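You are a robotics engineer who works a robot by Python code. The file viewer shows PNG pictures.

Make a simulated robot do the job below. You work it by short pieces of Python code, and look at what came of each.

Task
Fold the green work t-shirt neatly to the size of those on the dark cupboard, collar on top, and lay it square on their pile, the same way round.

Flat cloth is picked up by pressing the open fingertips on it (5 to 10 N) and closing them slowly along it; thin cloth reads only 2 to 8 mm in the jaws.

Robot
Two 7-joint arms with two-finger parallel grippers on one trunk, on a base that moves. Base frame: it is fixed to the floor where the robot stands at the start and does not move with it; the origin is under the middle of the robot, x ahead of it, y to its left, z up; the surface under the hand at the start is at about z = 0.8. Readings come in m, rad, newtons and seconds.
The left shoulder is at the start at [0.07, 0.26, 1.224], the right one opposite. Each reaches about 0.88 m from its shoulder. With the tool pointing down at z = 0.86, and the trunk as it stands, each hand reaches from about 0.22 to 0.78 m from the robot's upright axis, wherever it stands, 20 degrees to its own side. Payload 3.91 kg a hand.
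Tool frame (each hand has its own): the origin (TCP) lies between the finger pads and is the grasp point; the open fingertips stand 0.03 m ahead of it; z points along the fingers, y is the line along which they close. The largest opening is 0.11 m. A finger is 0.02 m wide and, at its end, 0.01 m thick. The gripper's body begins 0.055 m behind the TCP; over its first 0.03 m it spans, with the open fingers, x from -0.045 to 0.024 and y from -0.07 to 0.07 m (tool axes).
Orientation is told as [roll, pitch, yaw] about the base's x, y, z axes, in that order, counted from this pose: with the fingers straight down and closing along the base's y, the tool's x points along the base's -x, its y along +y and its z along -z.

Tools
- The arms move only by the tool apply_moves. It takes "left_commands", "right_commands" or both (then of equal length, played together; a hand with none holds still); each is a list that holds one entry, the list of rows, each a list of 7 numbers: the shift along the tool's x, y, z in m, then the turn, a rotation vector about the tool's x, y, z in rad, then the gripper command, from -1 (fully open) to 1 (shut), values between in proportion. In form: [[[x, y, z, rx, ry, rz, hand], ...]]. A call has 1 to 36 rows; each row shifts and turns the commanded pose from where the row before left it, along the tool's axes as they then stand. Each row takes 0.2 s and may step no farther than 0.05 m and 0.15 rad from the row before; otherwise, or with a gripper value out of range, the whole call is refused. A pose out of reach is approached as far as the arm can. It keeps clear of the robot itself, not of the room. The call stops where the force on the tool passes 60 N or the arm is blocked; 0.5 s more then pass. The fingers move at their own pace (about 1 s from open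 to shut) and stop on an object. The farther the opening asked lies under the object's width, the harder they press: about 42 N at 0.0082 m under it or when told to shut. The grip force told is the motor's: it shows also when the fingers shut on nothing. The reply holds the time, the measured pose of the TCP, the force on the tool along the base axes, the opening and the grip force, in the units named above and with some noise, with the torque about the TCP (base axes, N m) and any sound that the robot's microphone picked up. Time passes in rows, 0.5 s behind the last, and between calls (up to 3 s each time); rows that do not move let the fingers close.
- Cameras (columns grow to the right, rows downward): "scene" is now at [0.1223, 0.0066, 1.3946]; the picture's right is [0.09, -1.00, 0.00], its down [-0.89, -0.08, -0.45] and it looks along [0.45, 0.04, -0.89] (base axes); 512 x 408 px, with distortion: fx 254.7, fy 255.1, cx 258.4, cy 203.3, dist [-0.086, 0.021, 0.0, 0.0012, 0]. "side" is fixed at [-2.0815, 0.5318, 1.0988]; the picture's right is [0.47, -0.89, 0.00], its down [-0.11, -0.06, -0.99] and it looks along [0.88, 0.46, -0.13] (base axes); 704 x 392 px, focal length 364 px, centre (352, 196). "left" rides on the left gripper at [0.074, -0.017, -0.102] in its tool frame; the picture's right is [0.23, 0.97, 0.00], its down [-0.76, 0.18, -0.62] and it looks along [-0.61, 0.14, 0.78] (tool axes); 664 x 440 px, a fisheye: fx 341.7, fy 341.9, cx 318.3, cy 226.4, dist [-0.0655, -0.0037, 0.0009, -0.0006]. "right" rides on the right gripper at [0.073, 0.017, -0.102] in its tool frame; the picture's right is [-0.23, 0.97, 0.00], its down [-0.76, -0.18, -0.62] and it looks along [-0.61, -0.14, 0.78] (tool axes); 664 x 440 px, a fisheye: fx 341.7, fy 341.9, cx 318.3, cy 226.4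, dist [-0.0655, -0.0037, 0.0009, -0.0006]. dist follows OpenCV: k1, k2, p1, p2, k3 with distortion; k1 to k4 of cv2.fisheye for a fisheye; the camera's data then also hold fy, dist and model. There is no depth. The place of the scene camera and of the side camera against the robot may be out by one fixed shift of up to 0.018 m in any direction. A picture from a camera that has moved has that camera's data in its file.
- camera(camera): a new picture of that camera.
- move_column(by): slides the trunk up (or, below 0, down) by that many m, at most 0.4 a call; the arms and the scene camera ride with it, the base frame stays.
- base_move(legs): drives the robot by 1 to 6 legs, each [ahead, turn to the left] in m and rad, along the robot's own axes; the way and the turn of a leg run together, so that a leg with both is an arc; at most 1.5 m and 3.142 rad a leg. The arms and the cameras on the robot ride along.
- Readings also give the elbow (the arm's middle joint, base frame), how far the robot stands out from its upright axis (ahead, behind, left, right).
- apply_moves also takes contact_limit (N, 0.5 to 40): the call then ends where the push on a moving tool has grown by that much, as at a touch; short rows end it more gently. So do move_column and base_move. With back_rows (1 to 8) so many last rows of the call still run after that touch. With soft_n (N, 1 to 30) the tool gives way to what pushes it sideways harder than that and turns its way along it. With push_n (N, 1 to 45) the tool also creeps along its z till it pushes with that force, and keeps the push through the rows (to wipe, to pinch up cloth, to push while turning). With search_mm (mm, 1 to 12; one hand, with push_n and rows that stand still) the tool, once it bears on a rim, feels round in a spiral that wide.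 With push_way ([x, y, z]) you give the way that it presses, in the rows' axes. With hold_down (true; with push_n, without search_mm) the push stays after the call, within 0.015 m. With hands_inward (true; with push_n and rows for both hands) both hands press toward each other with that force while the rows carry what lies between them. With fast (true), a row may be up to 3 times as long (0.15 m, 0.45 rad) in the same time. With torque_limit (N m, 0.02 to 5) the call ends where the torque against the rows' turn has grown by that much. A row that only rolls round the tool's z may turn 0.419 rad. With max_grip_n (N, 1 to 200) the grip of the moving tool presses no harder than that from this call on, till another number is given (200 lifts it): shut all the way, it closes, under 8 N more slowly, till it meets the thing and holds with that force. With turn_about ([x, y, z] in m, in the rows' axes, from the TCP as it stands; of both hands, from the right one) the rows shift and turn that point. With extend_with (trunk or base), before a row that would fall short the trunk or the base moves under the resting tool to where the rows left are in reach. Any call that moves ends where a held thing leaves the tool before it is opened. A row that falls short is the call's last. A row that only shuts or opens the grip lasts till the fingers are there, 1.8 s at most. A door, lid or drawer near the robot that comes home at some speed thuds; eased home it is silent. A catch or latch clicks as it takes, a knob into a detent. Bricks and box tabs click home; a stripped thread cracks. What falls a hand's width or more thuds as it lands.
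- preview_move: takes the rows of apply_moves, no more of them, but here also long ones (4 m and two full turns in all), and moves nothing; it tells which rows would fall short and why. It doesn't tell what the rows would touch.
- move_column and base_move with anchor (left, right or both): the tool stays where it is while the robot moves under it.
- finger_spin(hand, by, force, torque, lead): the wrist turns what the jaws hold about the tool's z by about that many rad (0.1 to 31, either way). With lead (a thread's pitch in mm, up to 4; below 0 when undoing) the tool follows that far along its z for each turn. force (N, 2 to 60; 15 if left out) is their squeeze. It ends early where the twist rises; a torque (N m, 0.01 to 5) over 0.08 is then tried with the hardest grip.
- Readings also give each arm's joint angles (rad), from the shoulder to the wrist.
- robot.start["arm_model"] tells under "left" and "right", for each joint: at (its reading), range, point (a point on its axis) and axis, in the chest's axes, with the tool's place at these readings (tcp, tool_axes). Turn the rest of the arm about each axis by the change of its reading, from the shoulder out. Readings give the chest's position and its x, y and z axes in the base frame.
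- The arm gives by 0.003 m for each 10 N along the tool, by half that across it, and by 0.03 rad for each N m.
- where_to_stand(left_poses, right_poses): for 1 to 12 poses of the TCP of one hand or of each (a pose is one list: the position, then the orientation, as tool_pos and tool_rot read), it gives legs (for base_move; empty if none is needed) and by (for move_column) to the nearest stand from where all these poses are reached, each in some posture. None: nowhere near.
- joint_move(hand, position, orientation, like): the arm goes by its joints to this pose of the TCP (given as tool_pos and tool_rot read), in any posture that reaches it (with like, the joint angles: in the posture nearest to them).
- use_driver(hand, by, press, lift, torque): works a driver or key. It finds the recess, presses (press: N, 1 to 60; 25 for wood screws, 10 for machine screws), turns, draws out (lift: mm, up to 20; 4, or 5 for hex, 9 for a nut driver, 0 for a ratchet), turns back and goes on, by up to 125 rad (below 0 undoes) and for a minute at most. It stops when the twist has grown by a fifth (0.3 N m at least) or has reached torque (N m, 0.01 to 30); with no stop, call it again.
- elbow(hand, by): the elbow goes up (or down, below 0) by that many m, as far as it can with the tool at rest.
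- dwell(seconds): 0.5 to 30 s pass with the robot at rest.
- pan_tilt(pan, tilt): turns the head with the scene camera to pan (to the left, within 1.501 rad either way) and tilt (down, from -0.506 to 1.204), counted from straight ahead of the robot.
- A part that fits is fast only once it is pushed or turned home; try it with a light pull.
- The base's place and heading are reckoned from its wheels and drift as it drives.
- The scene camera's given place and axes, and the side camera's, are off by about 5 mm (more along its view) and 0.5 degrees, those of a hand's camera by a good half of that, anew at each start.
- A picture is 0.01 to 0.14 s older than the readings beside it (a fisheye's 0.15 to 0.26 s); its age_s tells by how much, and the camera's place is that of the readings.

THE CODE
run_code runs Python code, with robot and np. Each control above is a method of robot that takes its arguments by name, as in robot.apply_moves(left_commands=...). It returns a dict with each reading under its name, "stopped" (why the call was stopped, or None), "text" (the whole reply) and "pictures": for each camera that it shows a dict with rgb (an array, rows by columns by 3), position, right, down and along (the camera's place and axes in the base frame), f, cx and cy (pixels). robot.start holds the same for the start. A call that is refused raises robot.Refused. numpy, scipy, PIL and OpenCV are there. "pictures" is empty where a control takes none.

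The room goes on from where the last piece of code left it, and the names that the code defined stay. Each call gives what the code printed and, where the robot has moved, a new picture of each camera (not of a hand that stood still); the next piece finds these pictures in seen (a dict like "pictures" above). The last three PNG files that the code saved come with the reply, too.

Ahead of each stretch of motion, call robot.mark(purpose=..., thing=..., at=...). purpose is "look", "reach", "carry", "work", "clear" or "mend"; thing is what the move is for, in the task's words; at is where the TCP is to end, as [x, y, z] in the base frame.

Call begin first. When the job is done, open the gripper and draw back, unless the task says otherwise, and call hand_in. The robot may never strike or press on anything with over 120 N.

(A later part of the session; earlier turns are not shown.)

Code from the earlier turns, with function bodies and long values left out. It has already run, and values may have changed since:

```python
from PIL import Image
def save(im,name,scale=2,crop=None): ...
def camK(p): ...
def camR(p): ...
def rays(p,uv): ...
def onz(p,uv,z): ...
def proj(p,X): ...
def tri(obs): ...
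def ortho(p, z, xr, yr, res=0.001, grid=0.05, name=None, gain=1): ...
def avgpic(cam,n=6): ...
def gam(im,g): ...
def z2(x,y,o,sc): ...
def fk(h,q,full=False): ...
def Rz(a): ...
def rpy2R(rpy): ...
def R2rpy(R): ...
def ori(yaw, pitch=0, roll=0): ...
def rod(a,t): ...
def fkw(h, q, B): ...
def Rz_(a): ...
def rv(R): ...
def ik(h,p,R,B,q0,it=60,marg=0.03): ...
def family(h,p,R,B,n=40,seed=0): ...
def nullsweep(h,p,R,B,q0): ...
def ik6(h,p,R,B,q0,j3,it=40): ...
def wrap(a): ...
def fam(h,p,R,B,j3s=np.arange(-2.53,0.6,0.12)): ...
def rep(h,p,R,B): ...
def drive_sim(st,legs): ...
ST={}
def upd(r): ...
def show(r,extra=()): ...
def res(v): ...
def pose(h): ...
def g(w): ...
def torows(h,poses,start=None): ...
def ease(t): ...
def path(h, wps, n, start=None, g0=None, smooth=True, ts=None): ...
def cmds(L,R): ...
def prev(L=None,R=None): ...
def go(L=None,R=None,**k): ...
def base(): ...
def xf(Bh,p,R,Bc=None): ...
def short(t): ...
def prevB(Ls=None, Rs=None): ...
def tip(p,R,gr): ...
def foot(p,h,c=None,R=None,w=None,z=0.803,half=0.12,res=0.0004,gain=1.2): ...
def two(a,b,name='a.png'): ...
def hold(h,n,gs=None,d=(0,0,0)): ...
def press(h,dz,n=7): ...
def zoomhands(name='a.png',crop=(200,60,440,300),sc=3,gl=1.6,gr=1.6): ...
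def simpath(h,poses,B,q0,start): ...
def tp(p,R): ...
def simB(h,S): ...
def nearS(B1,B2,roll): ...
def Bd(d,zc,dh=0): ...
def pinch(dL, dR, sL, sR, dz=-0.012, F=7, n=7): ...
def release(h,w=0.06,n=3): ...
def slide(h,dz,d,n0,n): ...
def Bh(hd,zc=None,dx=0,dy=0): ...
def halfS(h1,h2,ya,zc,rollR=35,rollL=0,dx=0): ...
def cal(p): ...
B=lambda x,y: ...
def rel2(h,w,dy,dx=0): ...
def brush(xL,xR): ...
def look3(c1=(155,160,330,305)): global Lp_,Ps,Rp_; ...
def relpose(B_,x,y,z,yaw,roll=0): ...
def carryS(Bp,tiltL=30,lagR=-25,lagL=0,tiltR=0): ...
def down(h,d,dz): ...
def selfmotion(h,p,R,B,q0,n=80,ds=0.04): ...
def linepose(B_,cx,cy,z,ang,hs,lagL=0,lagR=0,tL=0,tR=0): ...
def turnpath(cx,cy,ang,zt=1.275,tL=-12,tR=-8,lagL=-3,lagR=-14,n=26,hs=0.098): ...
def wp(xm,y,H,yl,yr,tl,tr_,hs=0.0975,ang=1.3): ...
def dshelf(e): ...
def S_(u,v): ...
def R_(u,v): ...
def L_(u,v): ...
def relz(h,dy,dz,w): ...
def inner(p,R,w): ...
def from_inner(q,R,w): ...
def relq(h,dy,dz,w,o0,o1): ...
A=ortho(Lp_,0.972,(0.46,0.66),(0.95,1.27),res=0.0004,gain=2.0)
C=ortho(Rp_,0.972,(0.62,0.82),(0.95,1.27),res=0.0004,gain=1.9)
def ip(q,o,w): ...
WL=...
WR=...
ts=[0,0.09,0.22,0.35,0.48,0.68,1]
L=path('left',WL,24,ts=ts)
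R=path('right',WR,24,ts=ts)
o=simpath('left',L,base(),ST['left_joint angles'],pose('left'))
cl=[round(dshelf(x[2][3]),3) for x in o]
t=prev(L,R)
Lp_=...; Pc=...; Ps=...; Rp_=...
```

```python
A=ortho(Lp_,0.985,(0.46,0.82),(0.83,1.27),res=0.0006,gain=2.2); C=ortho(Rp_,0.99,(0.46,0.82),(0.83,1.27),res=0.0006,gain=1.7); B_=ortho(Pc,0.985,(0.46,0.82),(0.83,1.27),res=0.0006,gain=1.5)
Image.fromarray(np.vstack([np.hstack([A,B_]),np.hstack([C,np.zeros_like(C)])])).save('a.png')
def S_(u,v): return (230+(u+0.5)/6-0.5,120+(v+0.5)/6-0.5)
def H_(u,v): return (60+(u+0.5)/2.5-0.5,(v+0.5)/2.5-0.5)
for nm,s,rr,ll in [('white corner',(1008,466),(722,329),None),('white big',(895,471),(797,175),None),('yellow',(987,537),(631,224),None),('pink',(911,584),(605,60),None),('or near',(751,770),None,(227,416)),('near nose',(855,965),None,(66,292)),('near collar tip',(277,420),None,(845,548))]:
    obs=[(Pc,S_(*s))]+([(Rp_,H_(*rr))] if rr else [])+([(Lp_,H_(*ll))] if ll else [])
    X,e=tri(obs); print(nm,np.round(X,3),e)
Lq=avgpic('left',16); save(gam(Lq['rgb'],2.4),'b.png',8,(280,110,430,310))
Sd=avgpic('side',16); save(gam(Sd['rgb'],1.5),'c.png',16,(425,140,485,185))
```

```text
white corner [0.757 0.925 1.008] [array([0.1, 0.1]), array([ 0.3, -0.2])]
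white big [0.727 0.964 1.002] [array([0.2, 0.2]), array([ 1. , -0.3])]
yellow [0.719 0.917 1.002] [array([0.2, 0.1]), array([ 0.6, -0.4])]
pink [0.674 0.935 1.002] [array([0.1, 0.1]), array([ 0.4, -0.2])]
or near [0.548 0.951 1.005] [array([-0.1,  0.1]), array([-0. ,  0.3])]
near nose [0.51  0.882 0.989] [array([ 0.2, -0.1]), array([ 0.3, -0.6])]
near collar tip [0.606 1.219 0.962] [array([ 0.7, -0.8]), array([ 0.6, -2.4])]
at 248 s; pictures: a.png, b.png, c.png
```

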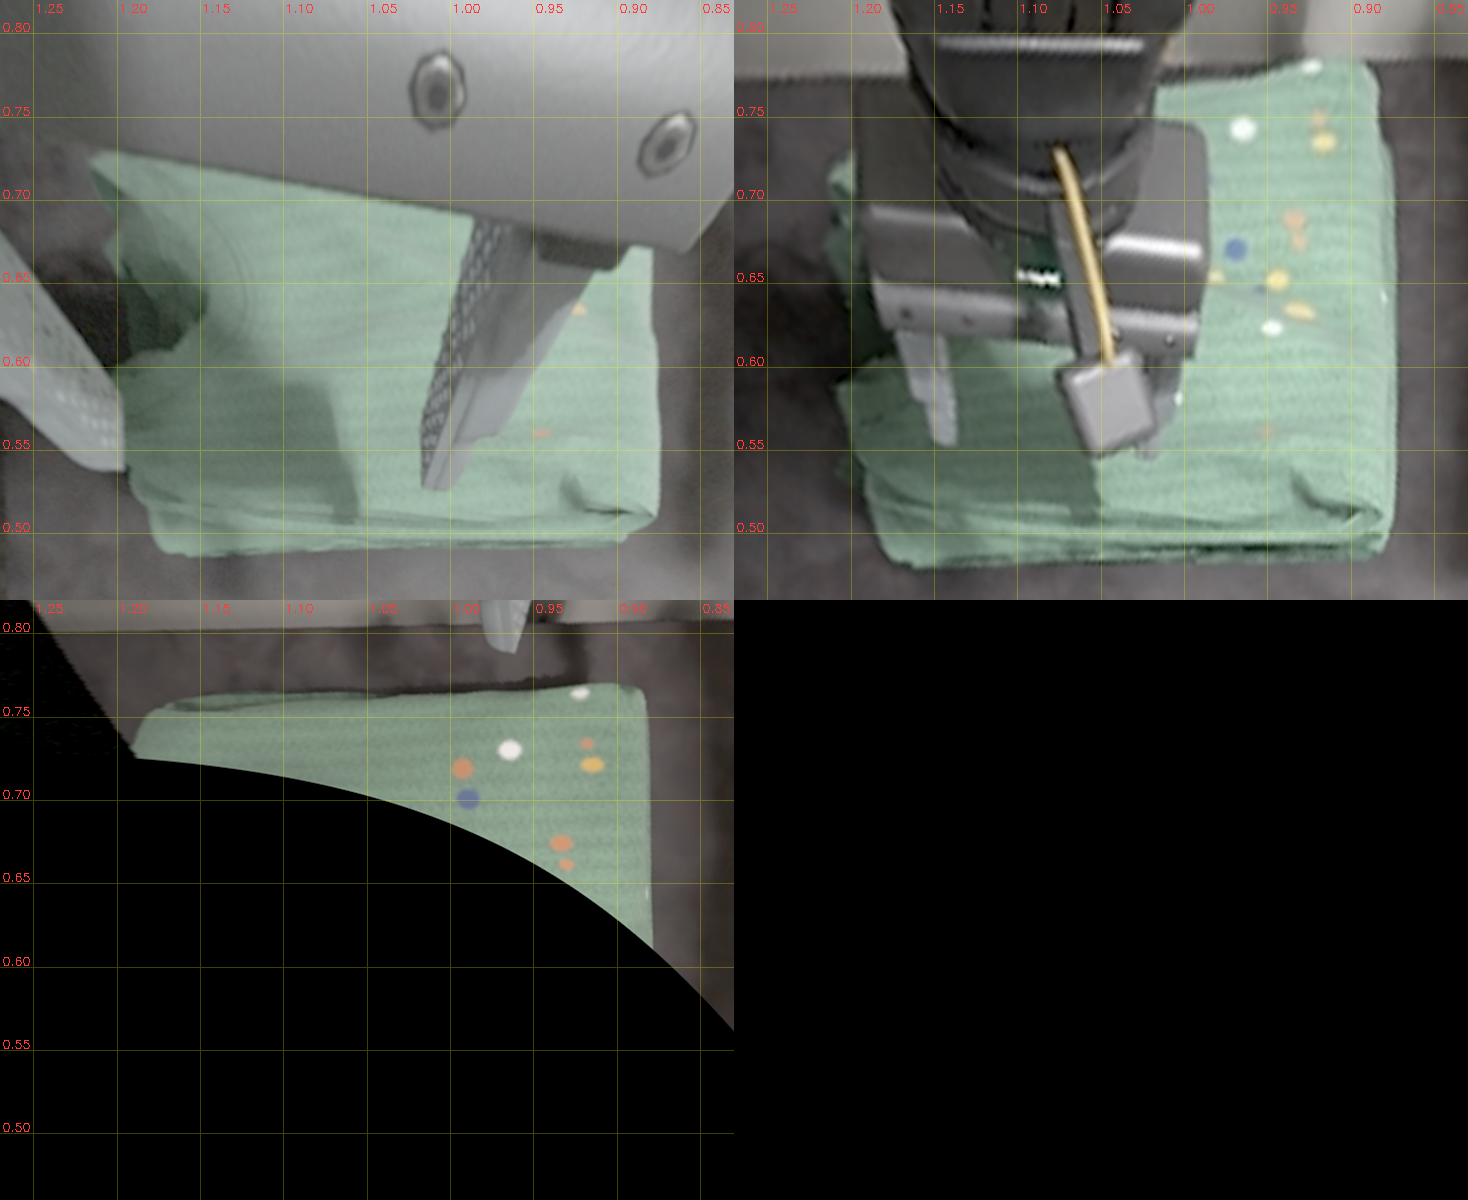

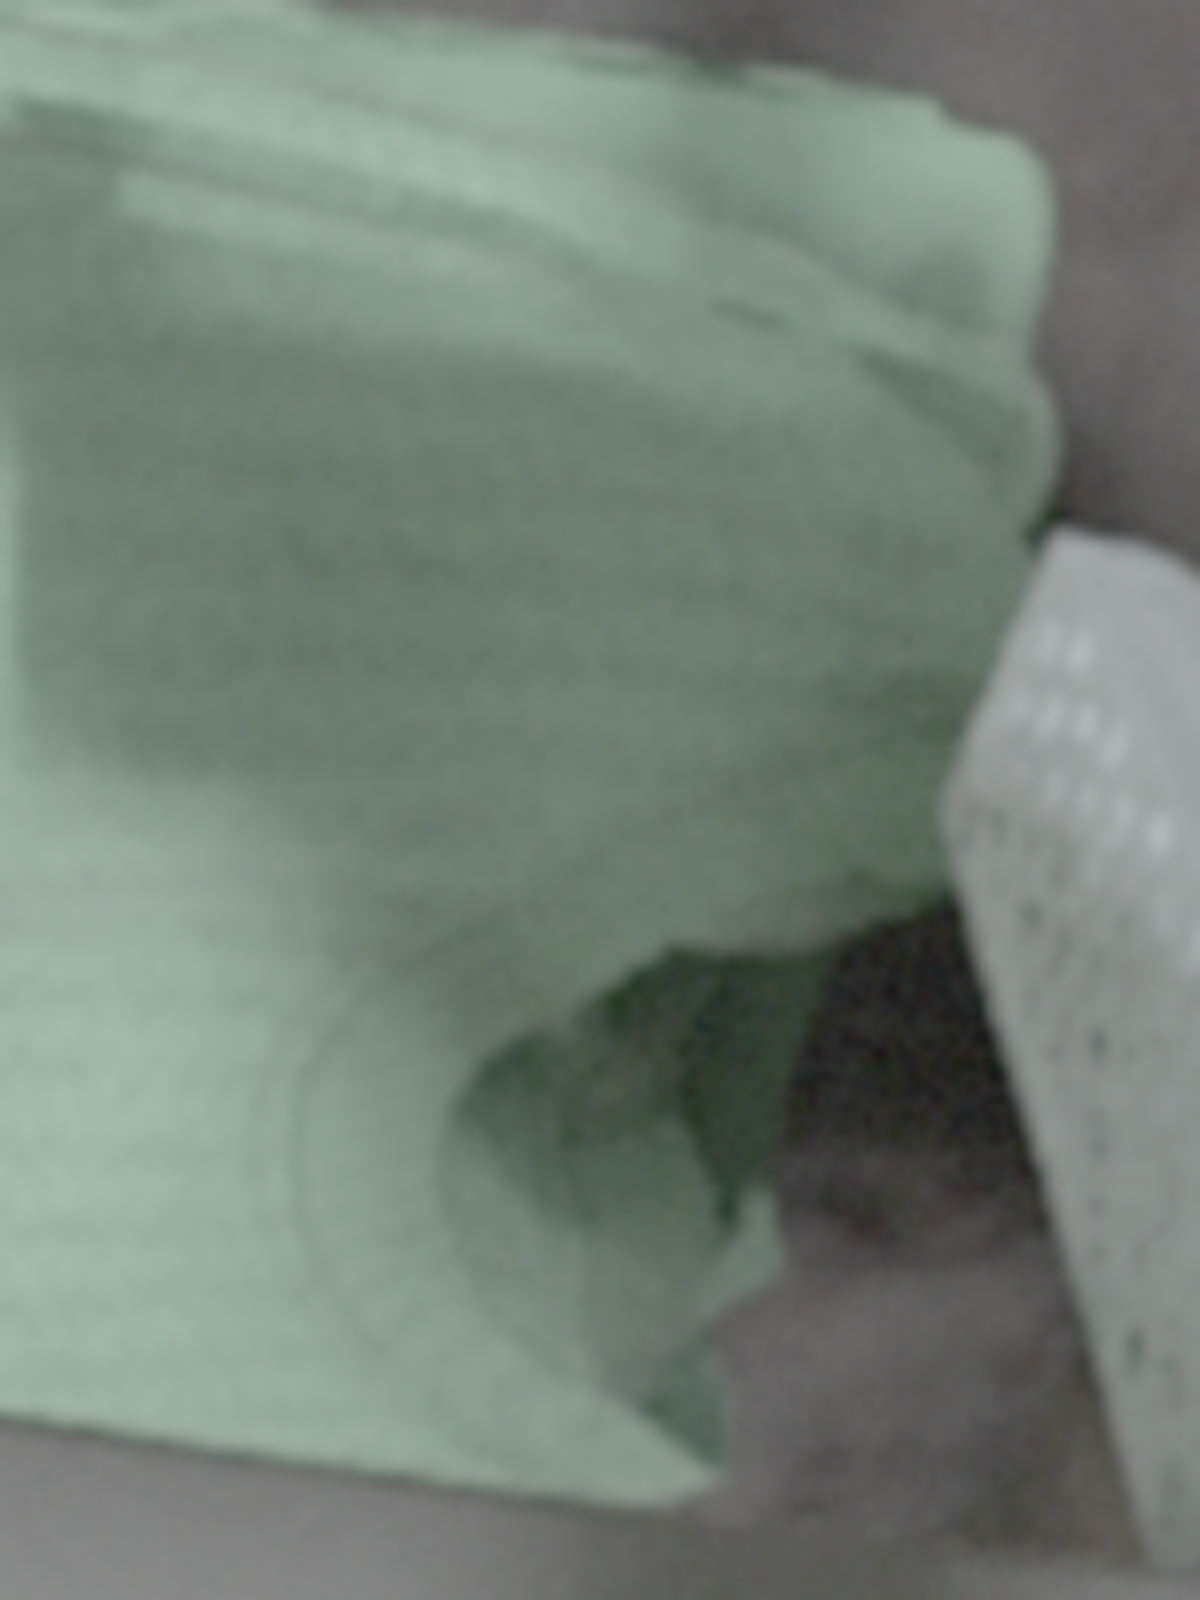

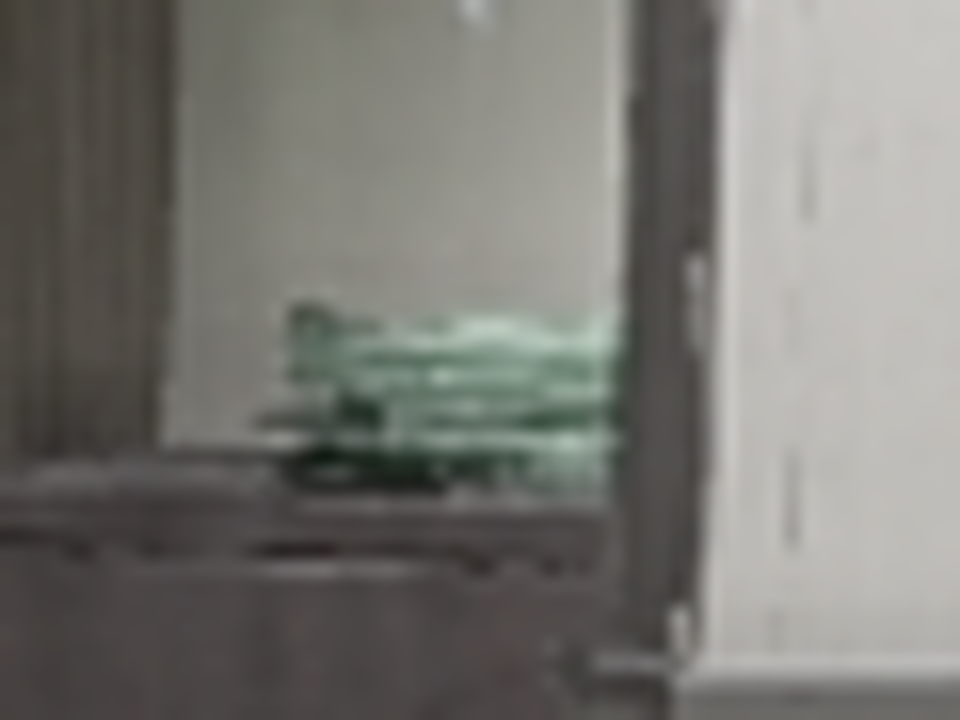

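```python
WL=[(np.array([0.385,1.055,1.165]),ori(-6,0,8),g(0.095)),(np.array([0.285,1.15,1.16]),ori(-2,0,3),-1.)]
WR=[(np.array([0.62,0.82,1.155]),ori(-15),g(0.095)),(np.array([0.49,0.72,1.16]),ori(-14),-1.)]
L=path('left',WL,12); R=path('right',WR,12)
for h,S in(('left',L),('right',R)):
    o=simpath(h,S,base(),ST[h+'_joint angles'],pose(h)); print(h,[round(dshelf(x[2][3]),3) for x in o],np.round(o[-1][2][3],3),np.round(o[-1][0],2),round(max(x[1] for x in o),4),round(max(x[2][3][0] for x in o),3))
    if h=='left': cl=min(dshelf(x[2][3]) for x in o)
t=prev(L,R)
if 'every row is in reach' in t and cl>=0.11:
    robot.mark(purpose='clear',thing='folded green work t-shirt on the pile',at=[0.285,1.15,1.16])
    r=go(L,R)
    Ps=avgpic('scene',14); Pc=cal(Ps)
    save(gam(Ps['rgb'],1.4),'a.png',7,(245,140,430,305))
    ortho(Pc,0.99,(0.44,0.84),(0.80,1.30),res=0.0004,gain=1.4,name='b.png')
```

```text
left [0.125, 0.113, 0.107, 0.101, 0.095, 0.089, 0.088, 0.098, 0.114, 0.219, 0.208, 0.201] [0.258 1.225 1.654] [ 2.49 -0.13 -2.57  2.51 -0.25  0.01  3.  ] 0.0616 0.372
right [0.622, 0.639, 0.658, 0.679, 0.699, 0.719, 0.737, 0.737, 0.755, 0.774, 0.791, 0.806] [0.593 0.512 1.505] [ 2.45  1.08 -2.57  2.51 -1.14  0.21 -2.64] 0.0784 0.654
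left_commands 12 max step 0.023 0.033
right_commands 12 max step 0.032 0.005
PREVIEW: left hand would fall short: row 2, 3, 4, 5, 6, 7, 8, 9, 10, 12 (row 2: joint 5, 7 at its end (1 is at the shoulder); short by 0.007 m and 0.0 rad; the last pose is in reach with the trunk moved by -0.15 m; with extend_with the robot looks for a place from which the rows are in reach)
right hand would fall short: row 8, 9, 10, 11, 12 (row 8: joint 3, 4 at its end (1 is at the shoulder); short by 0.009 m and 0.0 rad; the last pose is in reach with the trunk moved by -0.25 m; with extend_with the robot looks for a place from which the rows are in reach)
at 248 s; pictures: scene, side
```

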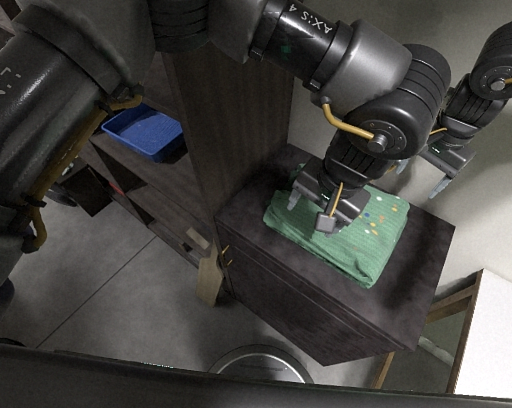

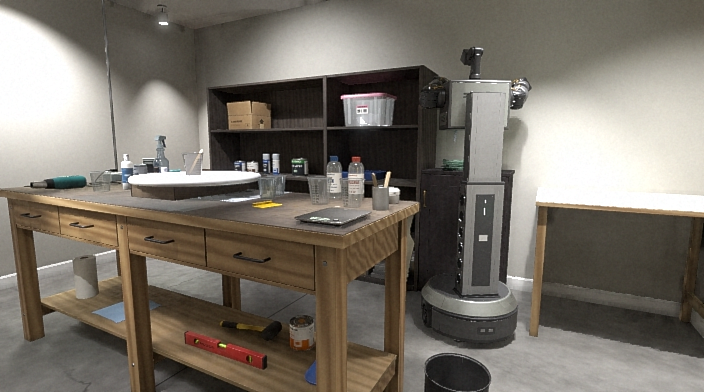

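```python
ok=False
for pL,oL,pR,oR in [((0.46,0.87,1.23),(-25,0,-22),(0.64,0.69,1.2),(-28,0,0)),((0.48,0.89,1.24),(-18,0,-22),(0.68,0.72,1.2),(-25,0,0)),((0.51,0.90,1.26),(-12,0,-22),(0.70,0.74,1.22),(-22,0,0))]:
    L=path('left',[(np.array(pL),ori(*oL),-1.)],10); R=path('right',[(np.array(pR),ori(*oR),-1.)],10)
    o=simpath('left',L,base(),ST['left_joint angles'],pose('left')); cl=min(dshelf(x[2][3]) for x in o)
    o2=simpath('right',R,base(),ST['right_joint angles'],pose('right')); mx=max(x[2][3][0] for x in o2)
    print(pL,round(cl,3),round(mx,3)); t=prev(L,R)
    if 'every row is in reach' in t and cl>=0.115 and mx<0.74: ok=True; break
if ok:
    robot.mark(purpose='clear',thing='folded green work t-shirt on the pile',at=list(pL))
    r=go(L,R)
    Ps=avgpic('scene',14); Pc=cal(Ps)
    save(gam(Ps['rgb'],1.4),'a.png',7,(245,140,430,305))
    ortho(Pc,0.99,(0.44,0.84),(0.80,1.30),res=0.0004,gain=1.4,name='b.png')
```

```text
(0.46, 0.87, 1.23) 0.139 0.654
left_commands 10 max step 0.024 0.089
right_commands 10 max step 0.031 0.026
PREVIEW: every row is in reach
left_commands 10 max step 0.024 0.089
right_commands 10 max step 0.031 0.026
time_s: 250.1
left_tool_pos: [0.4604, 0.8699, 1.2303]
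left_tool_rot: [-0.384, -0.002, -0.433]
left_wrist_force: [0.4, 0.0, -0.3]
left_gripper_width: 0.1095
left_finger_force: 0.0
left_joint angles: [1.948, -0.386, -1.593, 1.529, -1.052, 0.557, 2.669]
left_elbow: [0.372, 1.173, 1.497]
right_tool_pos: [0.6406, 0.6897, 1.1995]
right_tool_rot: [0.005, 0.0, -0.487]
right_wrist_force: [0.2, 0.1, 0.2]
right_gripper_width: 0.1099
right_finger_force: 0.0
right_joint angles: [2.59, 1.244, -2.461, 2.29, -1.457, 0.274, -2.73]
right_elbow: [0.565, 0.463, 1.48]
left joints allow a turn about the tool's z of: [0.698, -0.349]
right joints allow a turn about the tool's z of: [5.585, -0.175]
robot x, y, heading: [0.0991, 0.8893, 0.572]
stands out: [0.46, 0.28, 0.33, 0.69]
chest position: [0.0966, 0.8895, 1.3735]
stops so far: 2
at 250 s; pictures: scene, right, left, side, a.png, b.png
```

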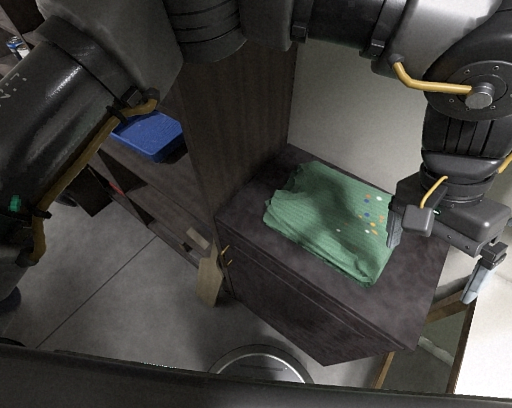

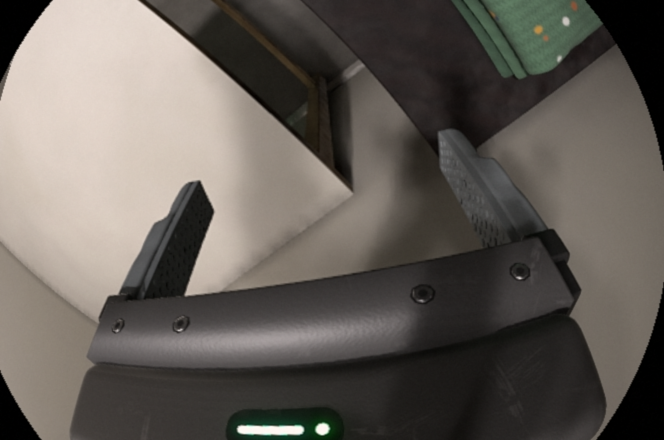

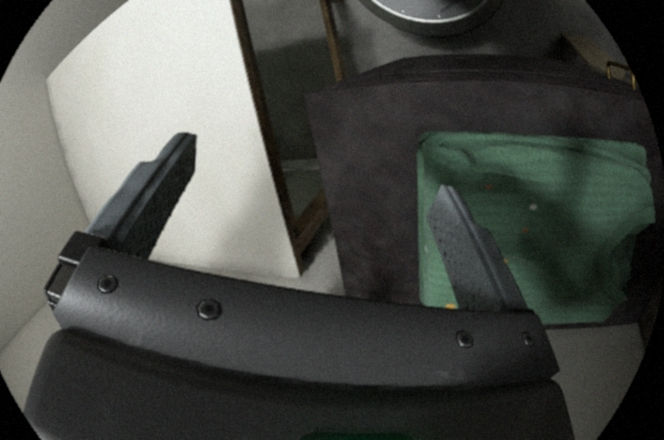

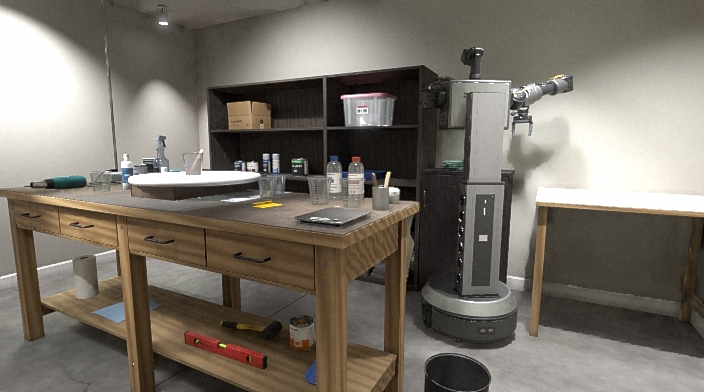

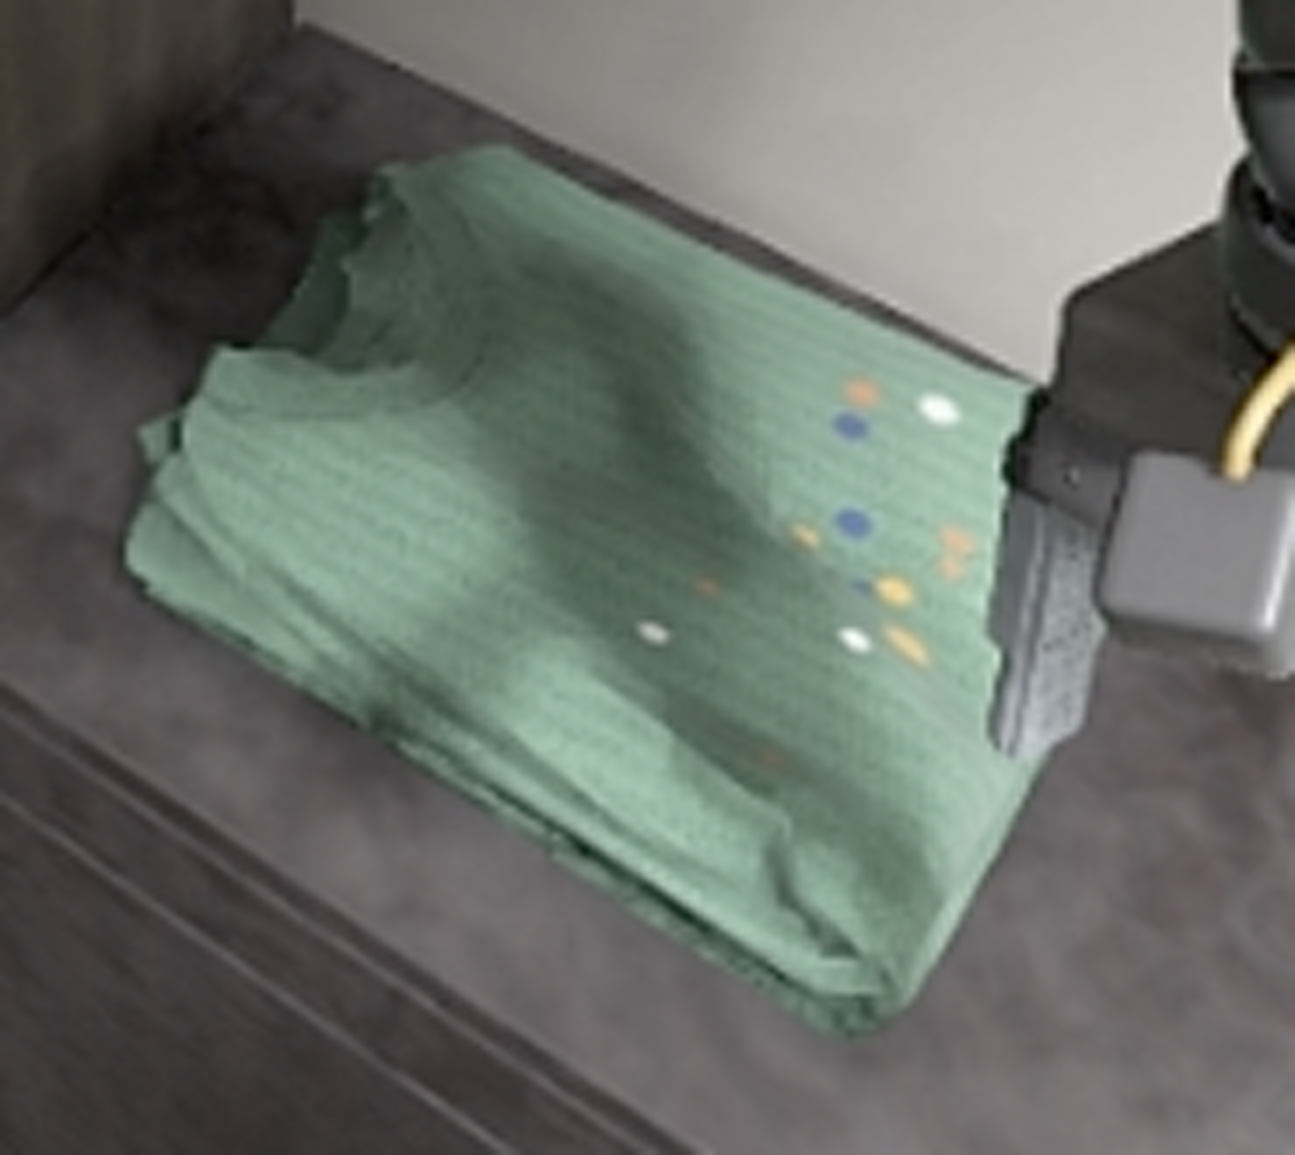

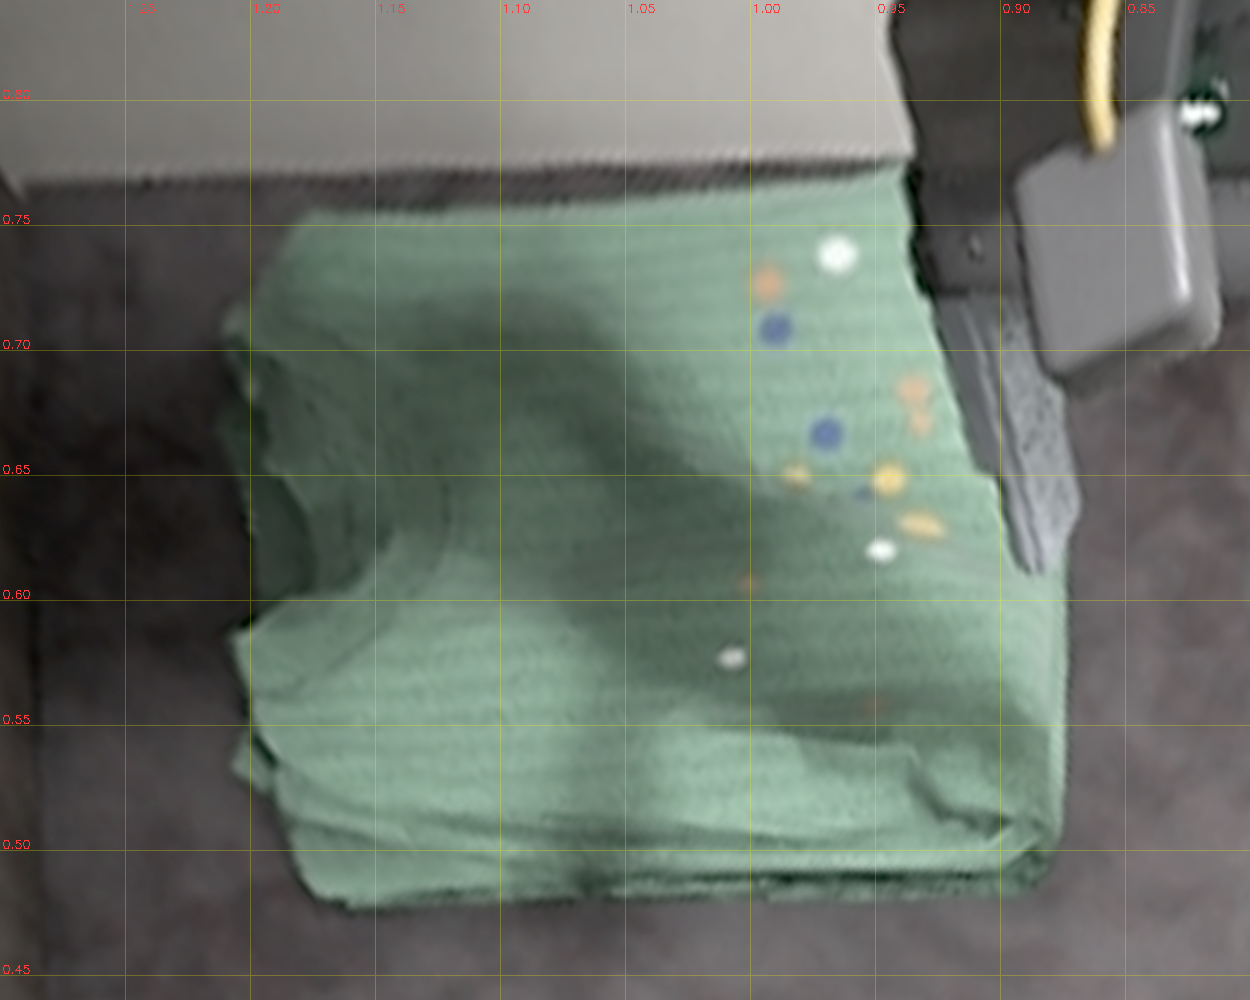

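```python
Lp_=avgpic('left',16); Rp_=avgpic('right',10)
save(gam(Lp_['rgb'],2.1),'a.png',5,(400,110,664,340))
save(gam(Rp_['rgb'],1.7),'b.png',6,(435,0,625,100))
ortho(Lp_,0.99,(0.44,0.84),(0.80,1.30),res=0.0005,gain=2.1,name='c.png')
```

```text
at 250 s; pictures: a.png, b.png, c.png
```

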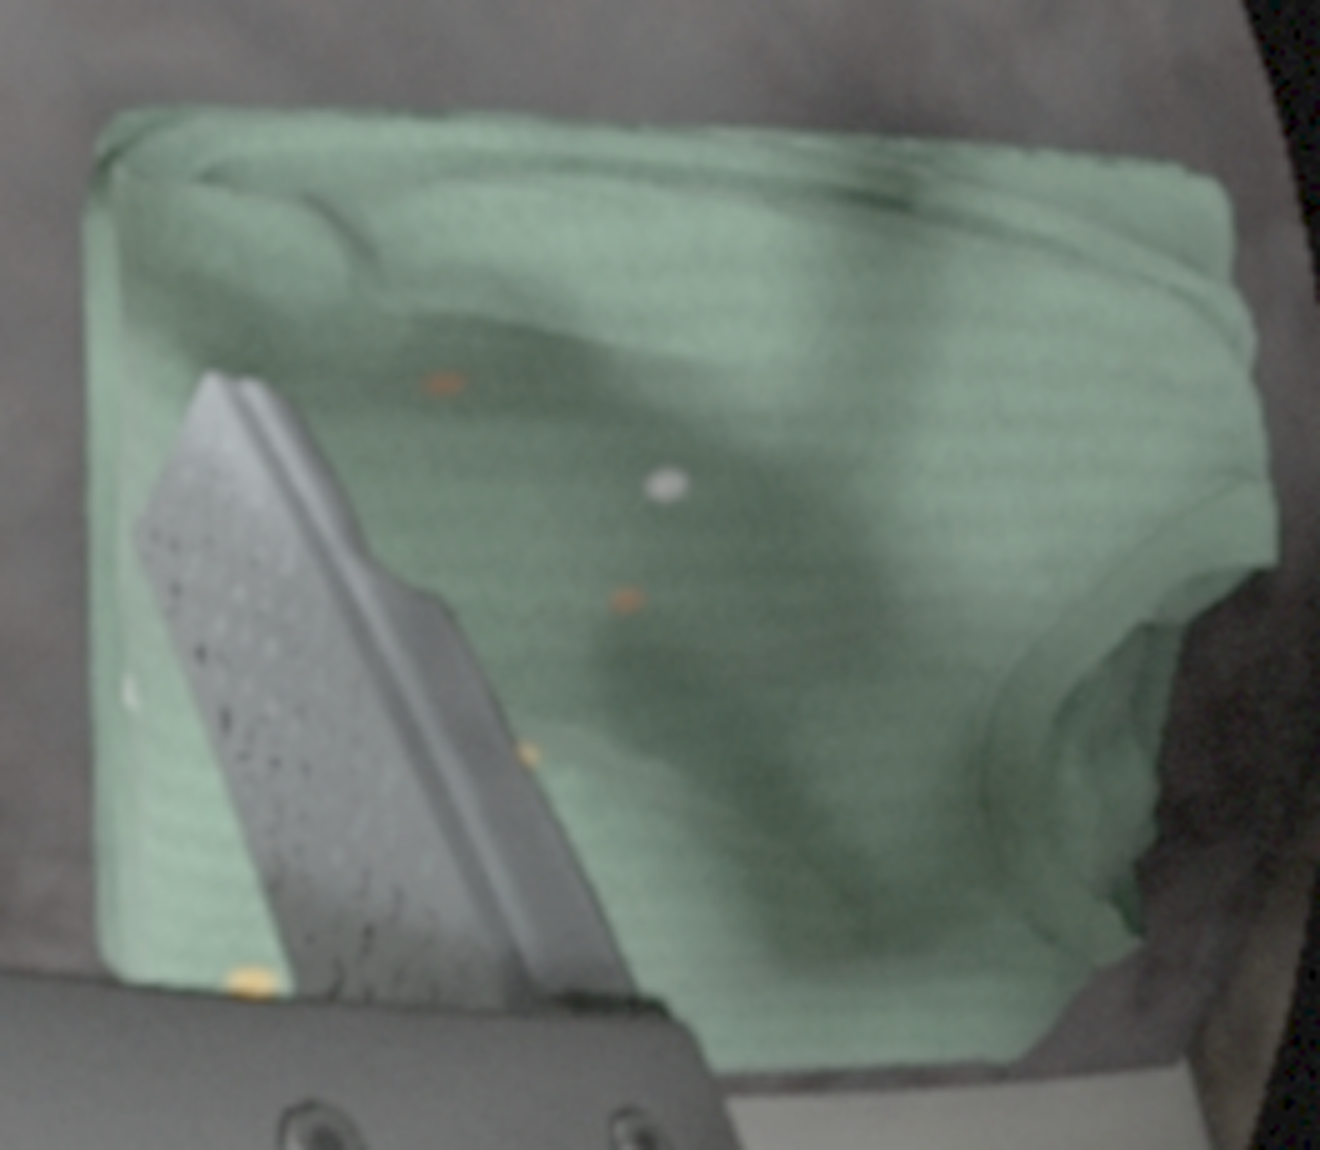

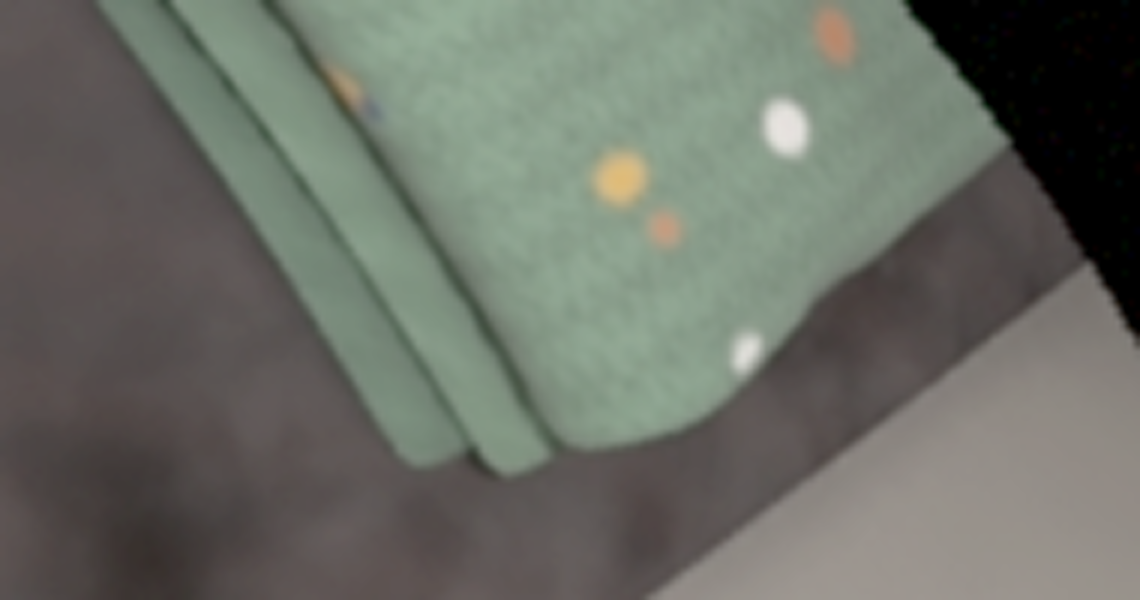

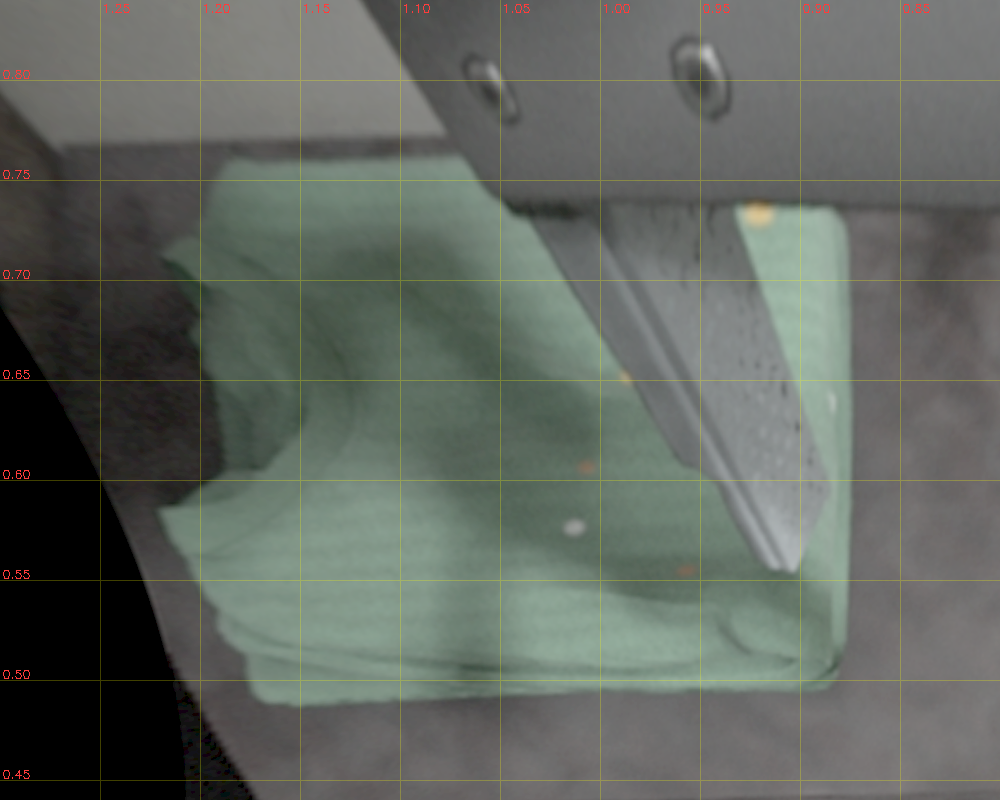

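Request:
hand_in()

```text
Handed in.
```

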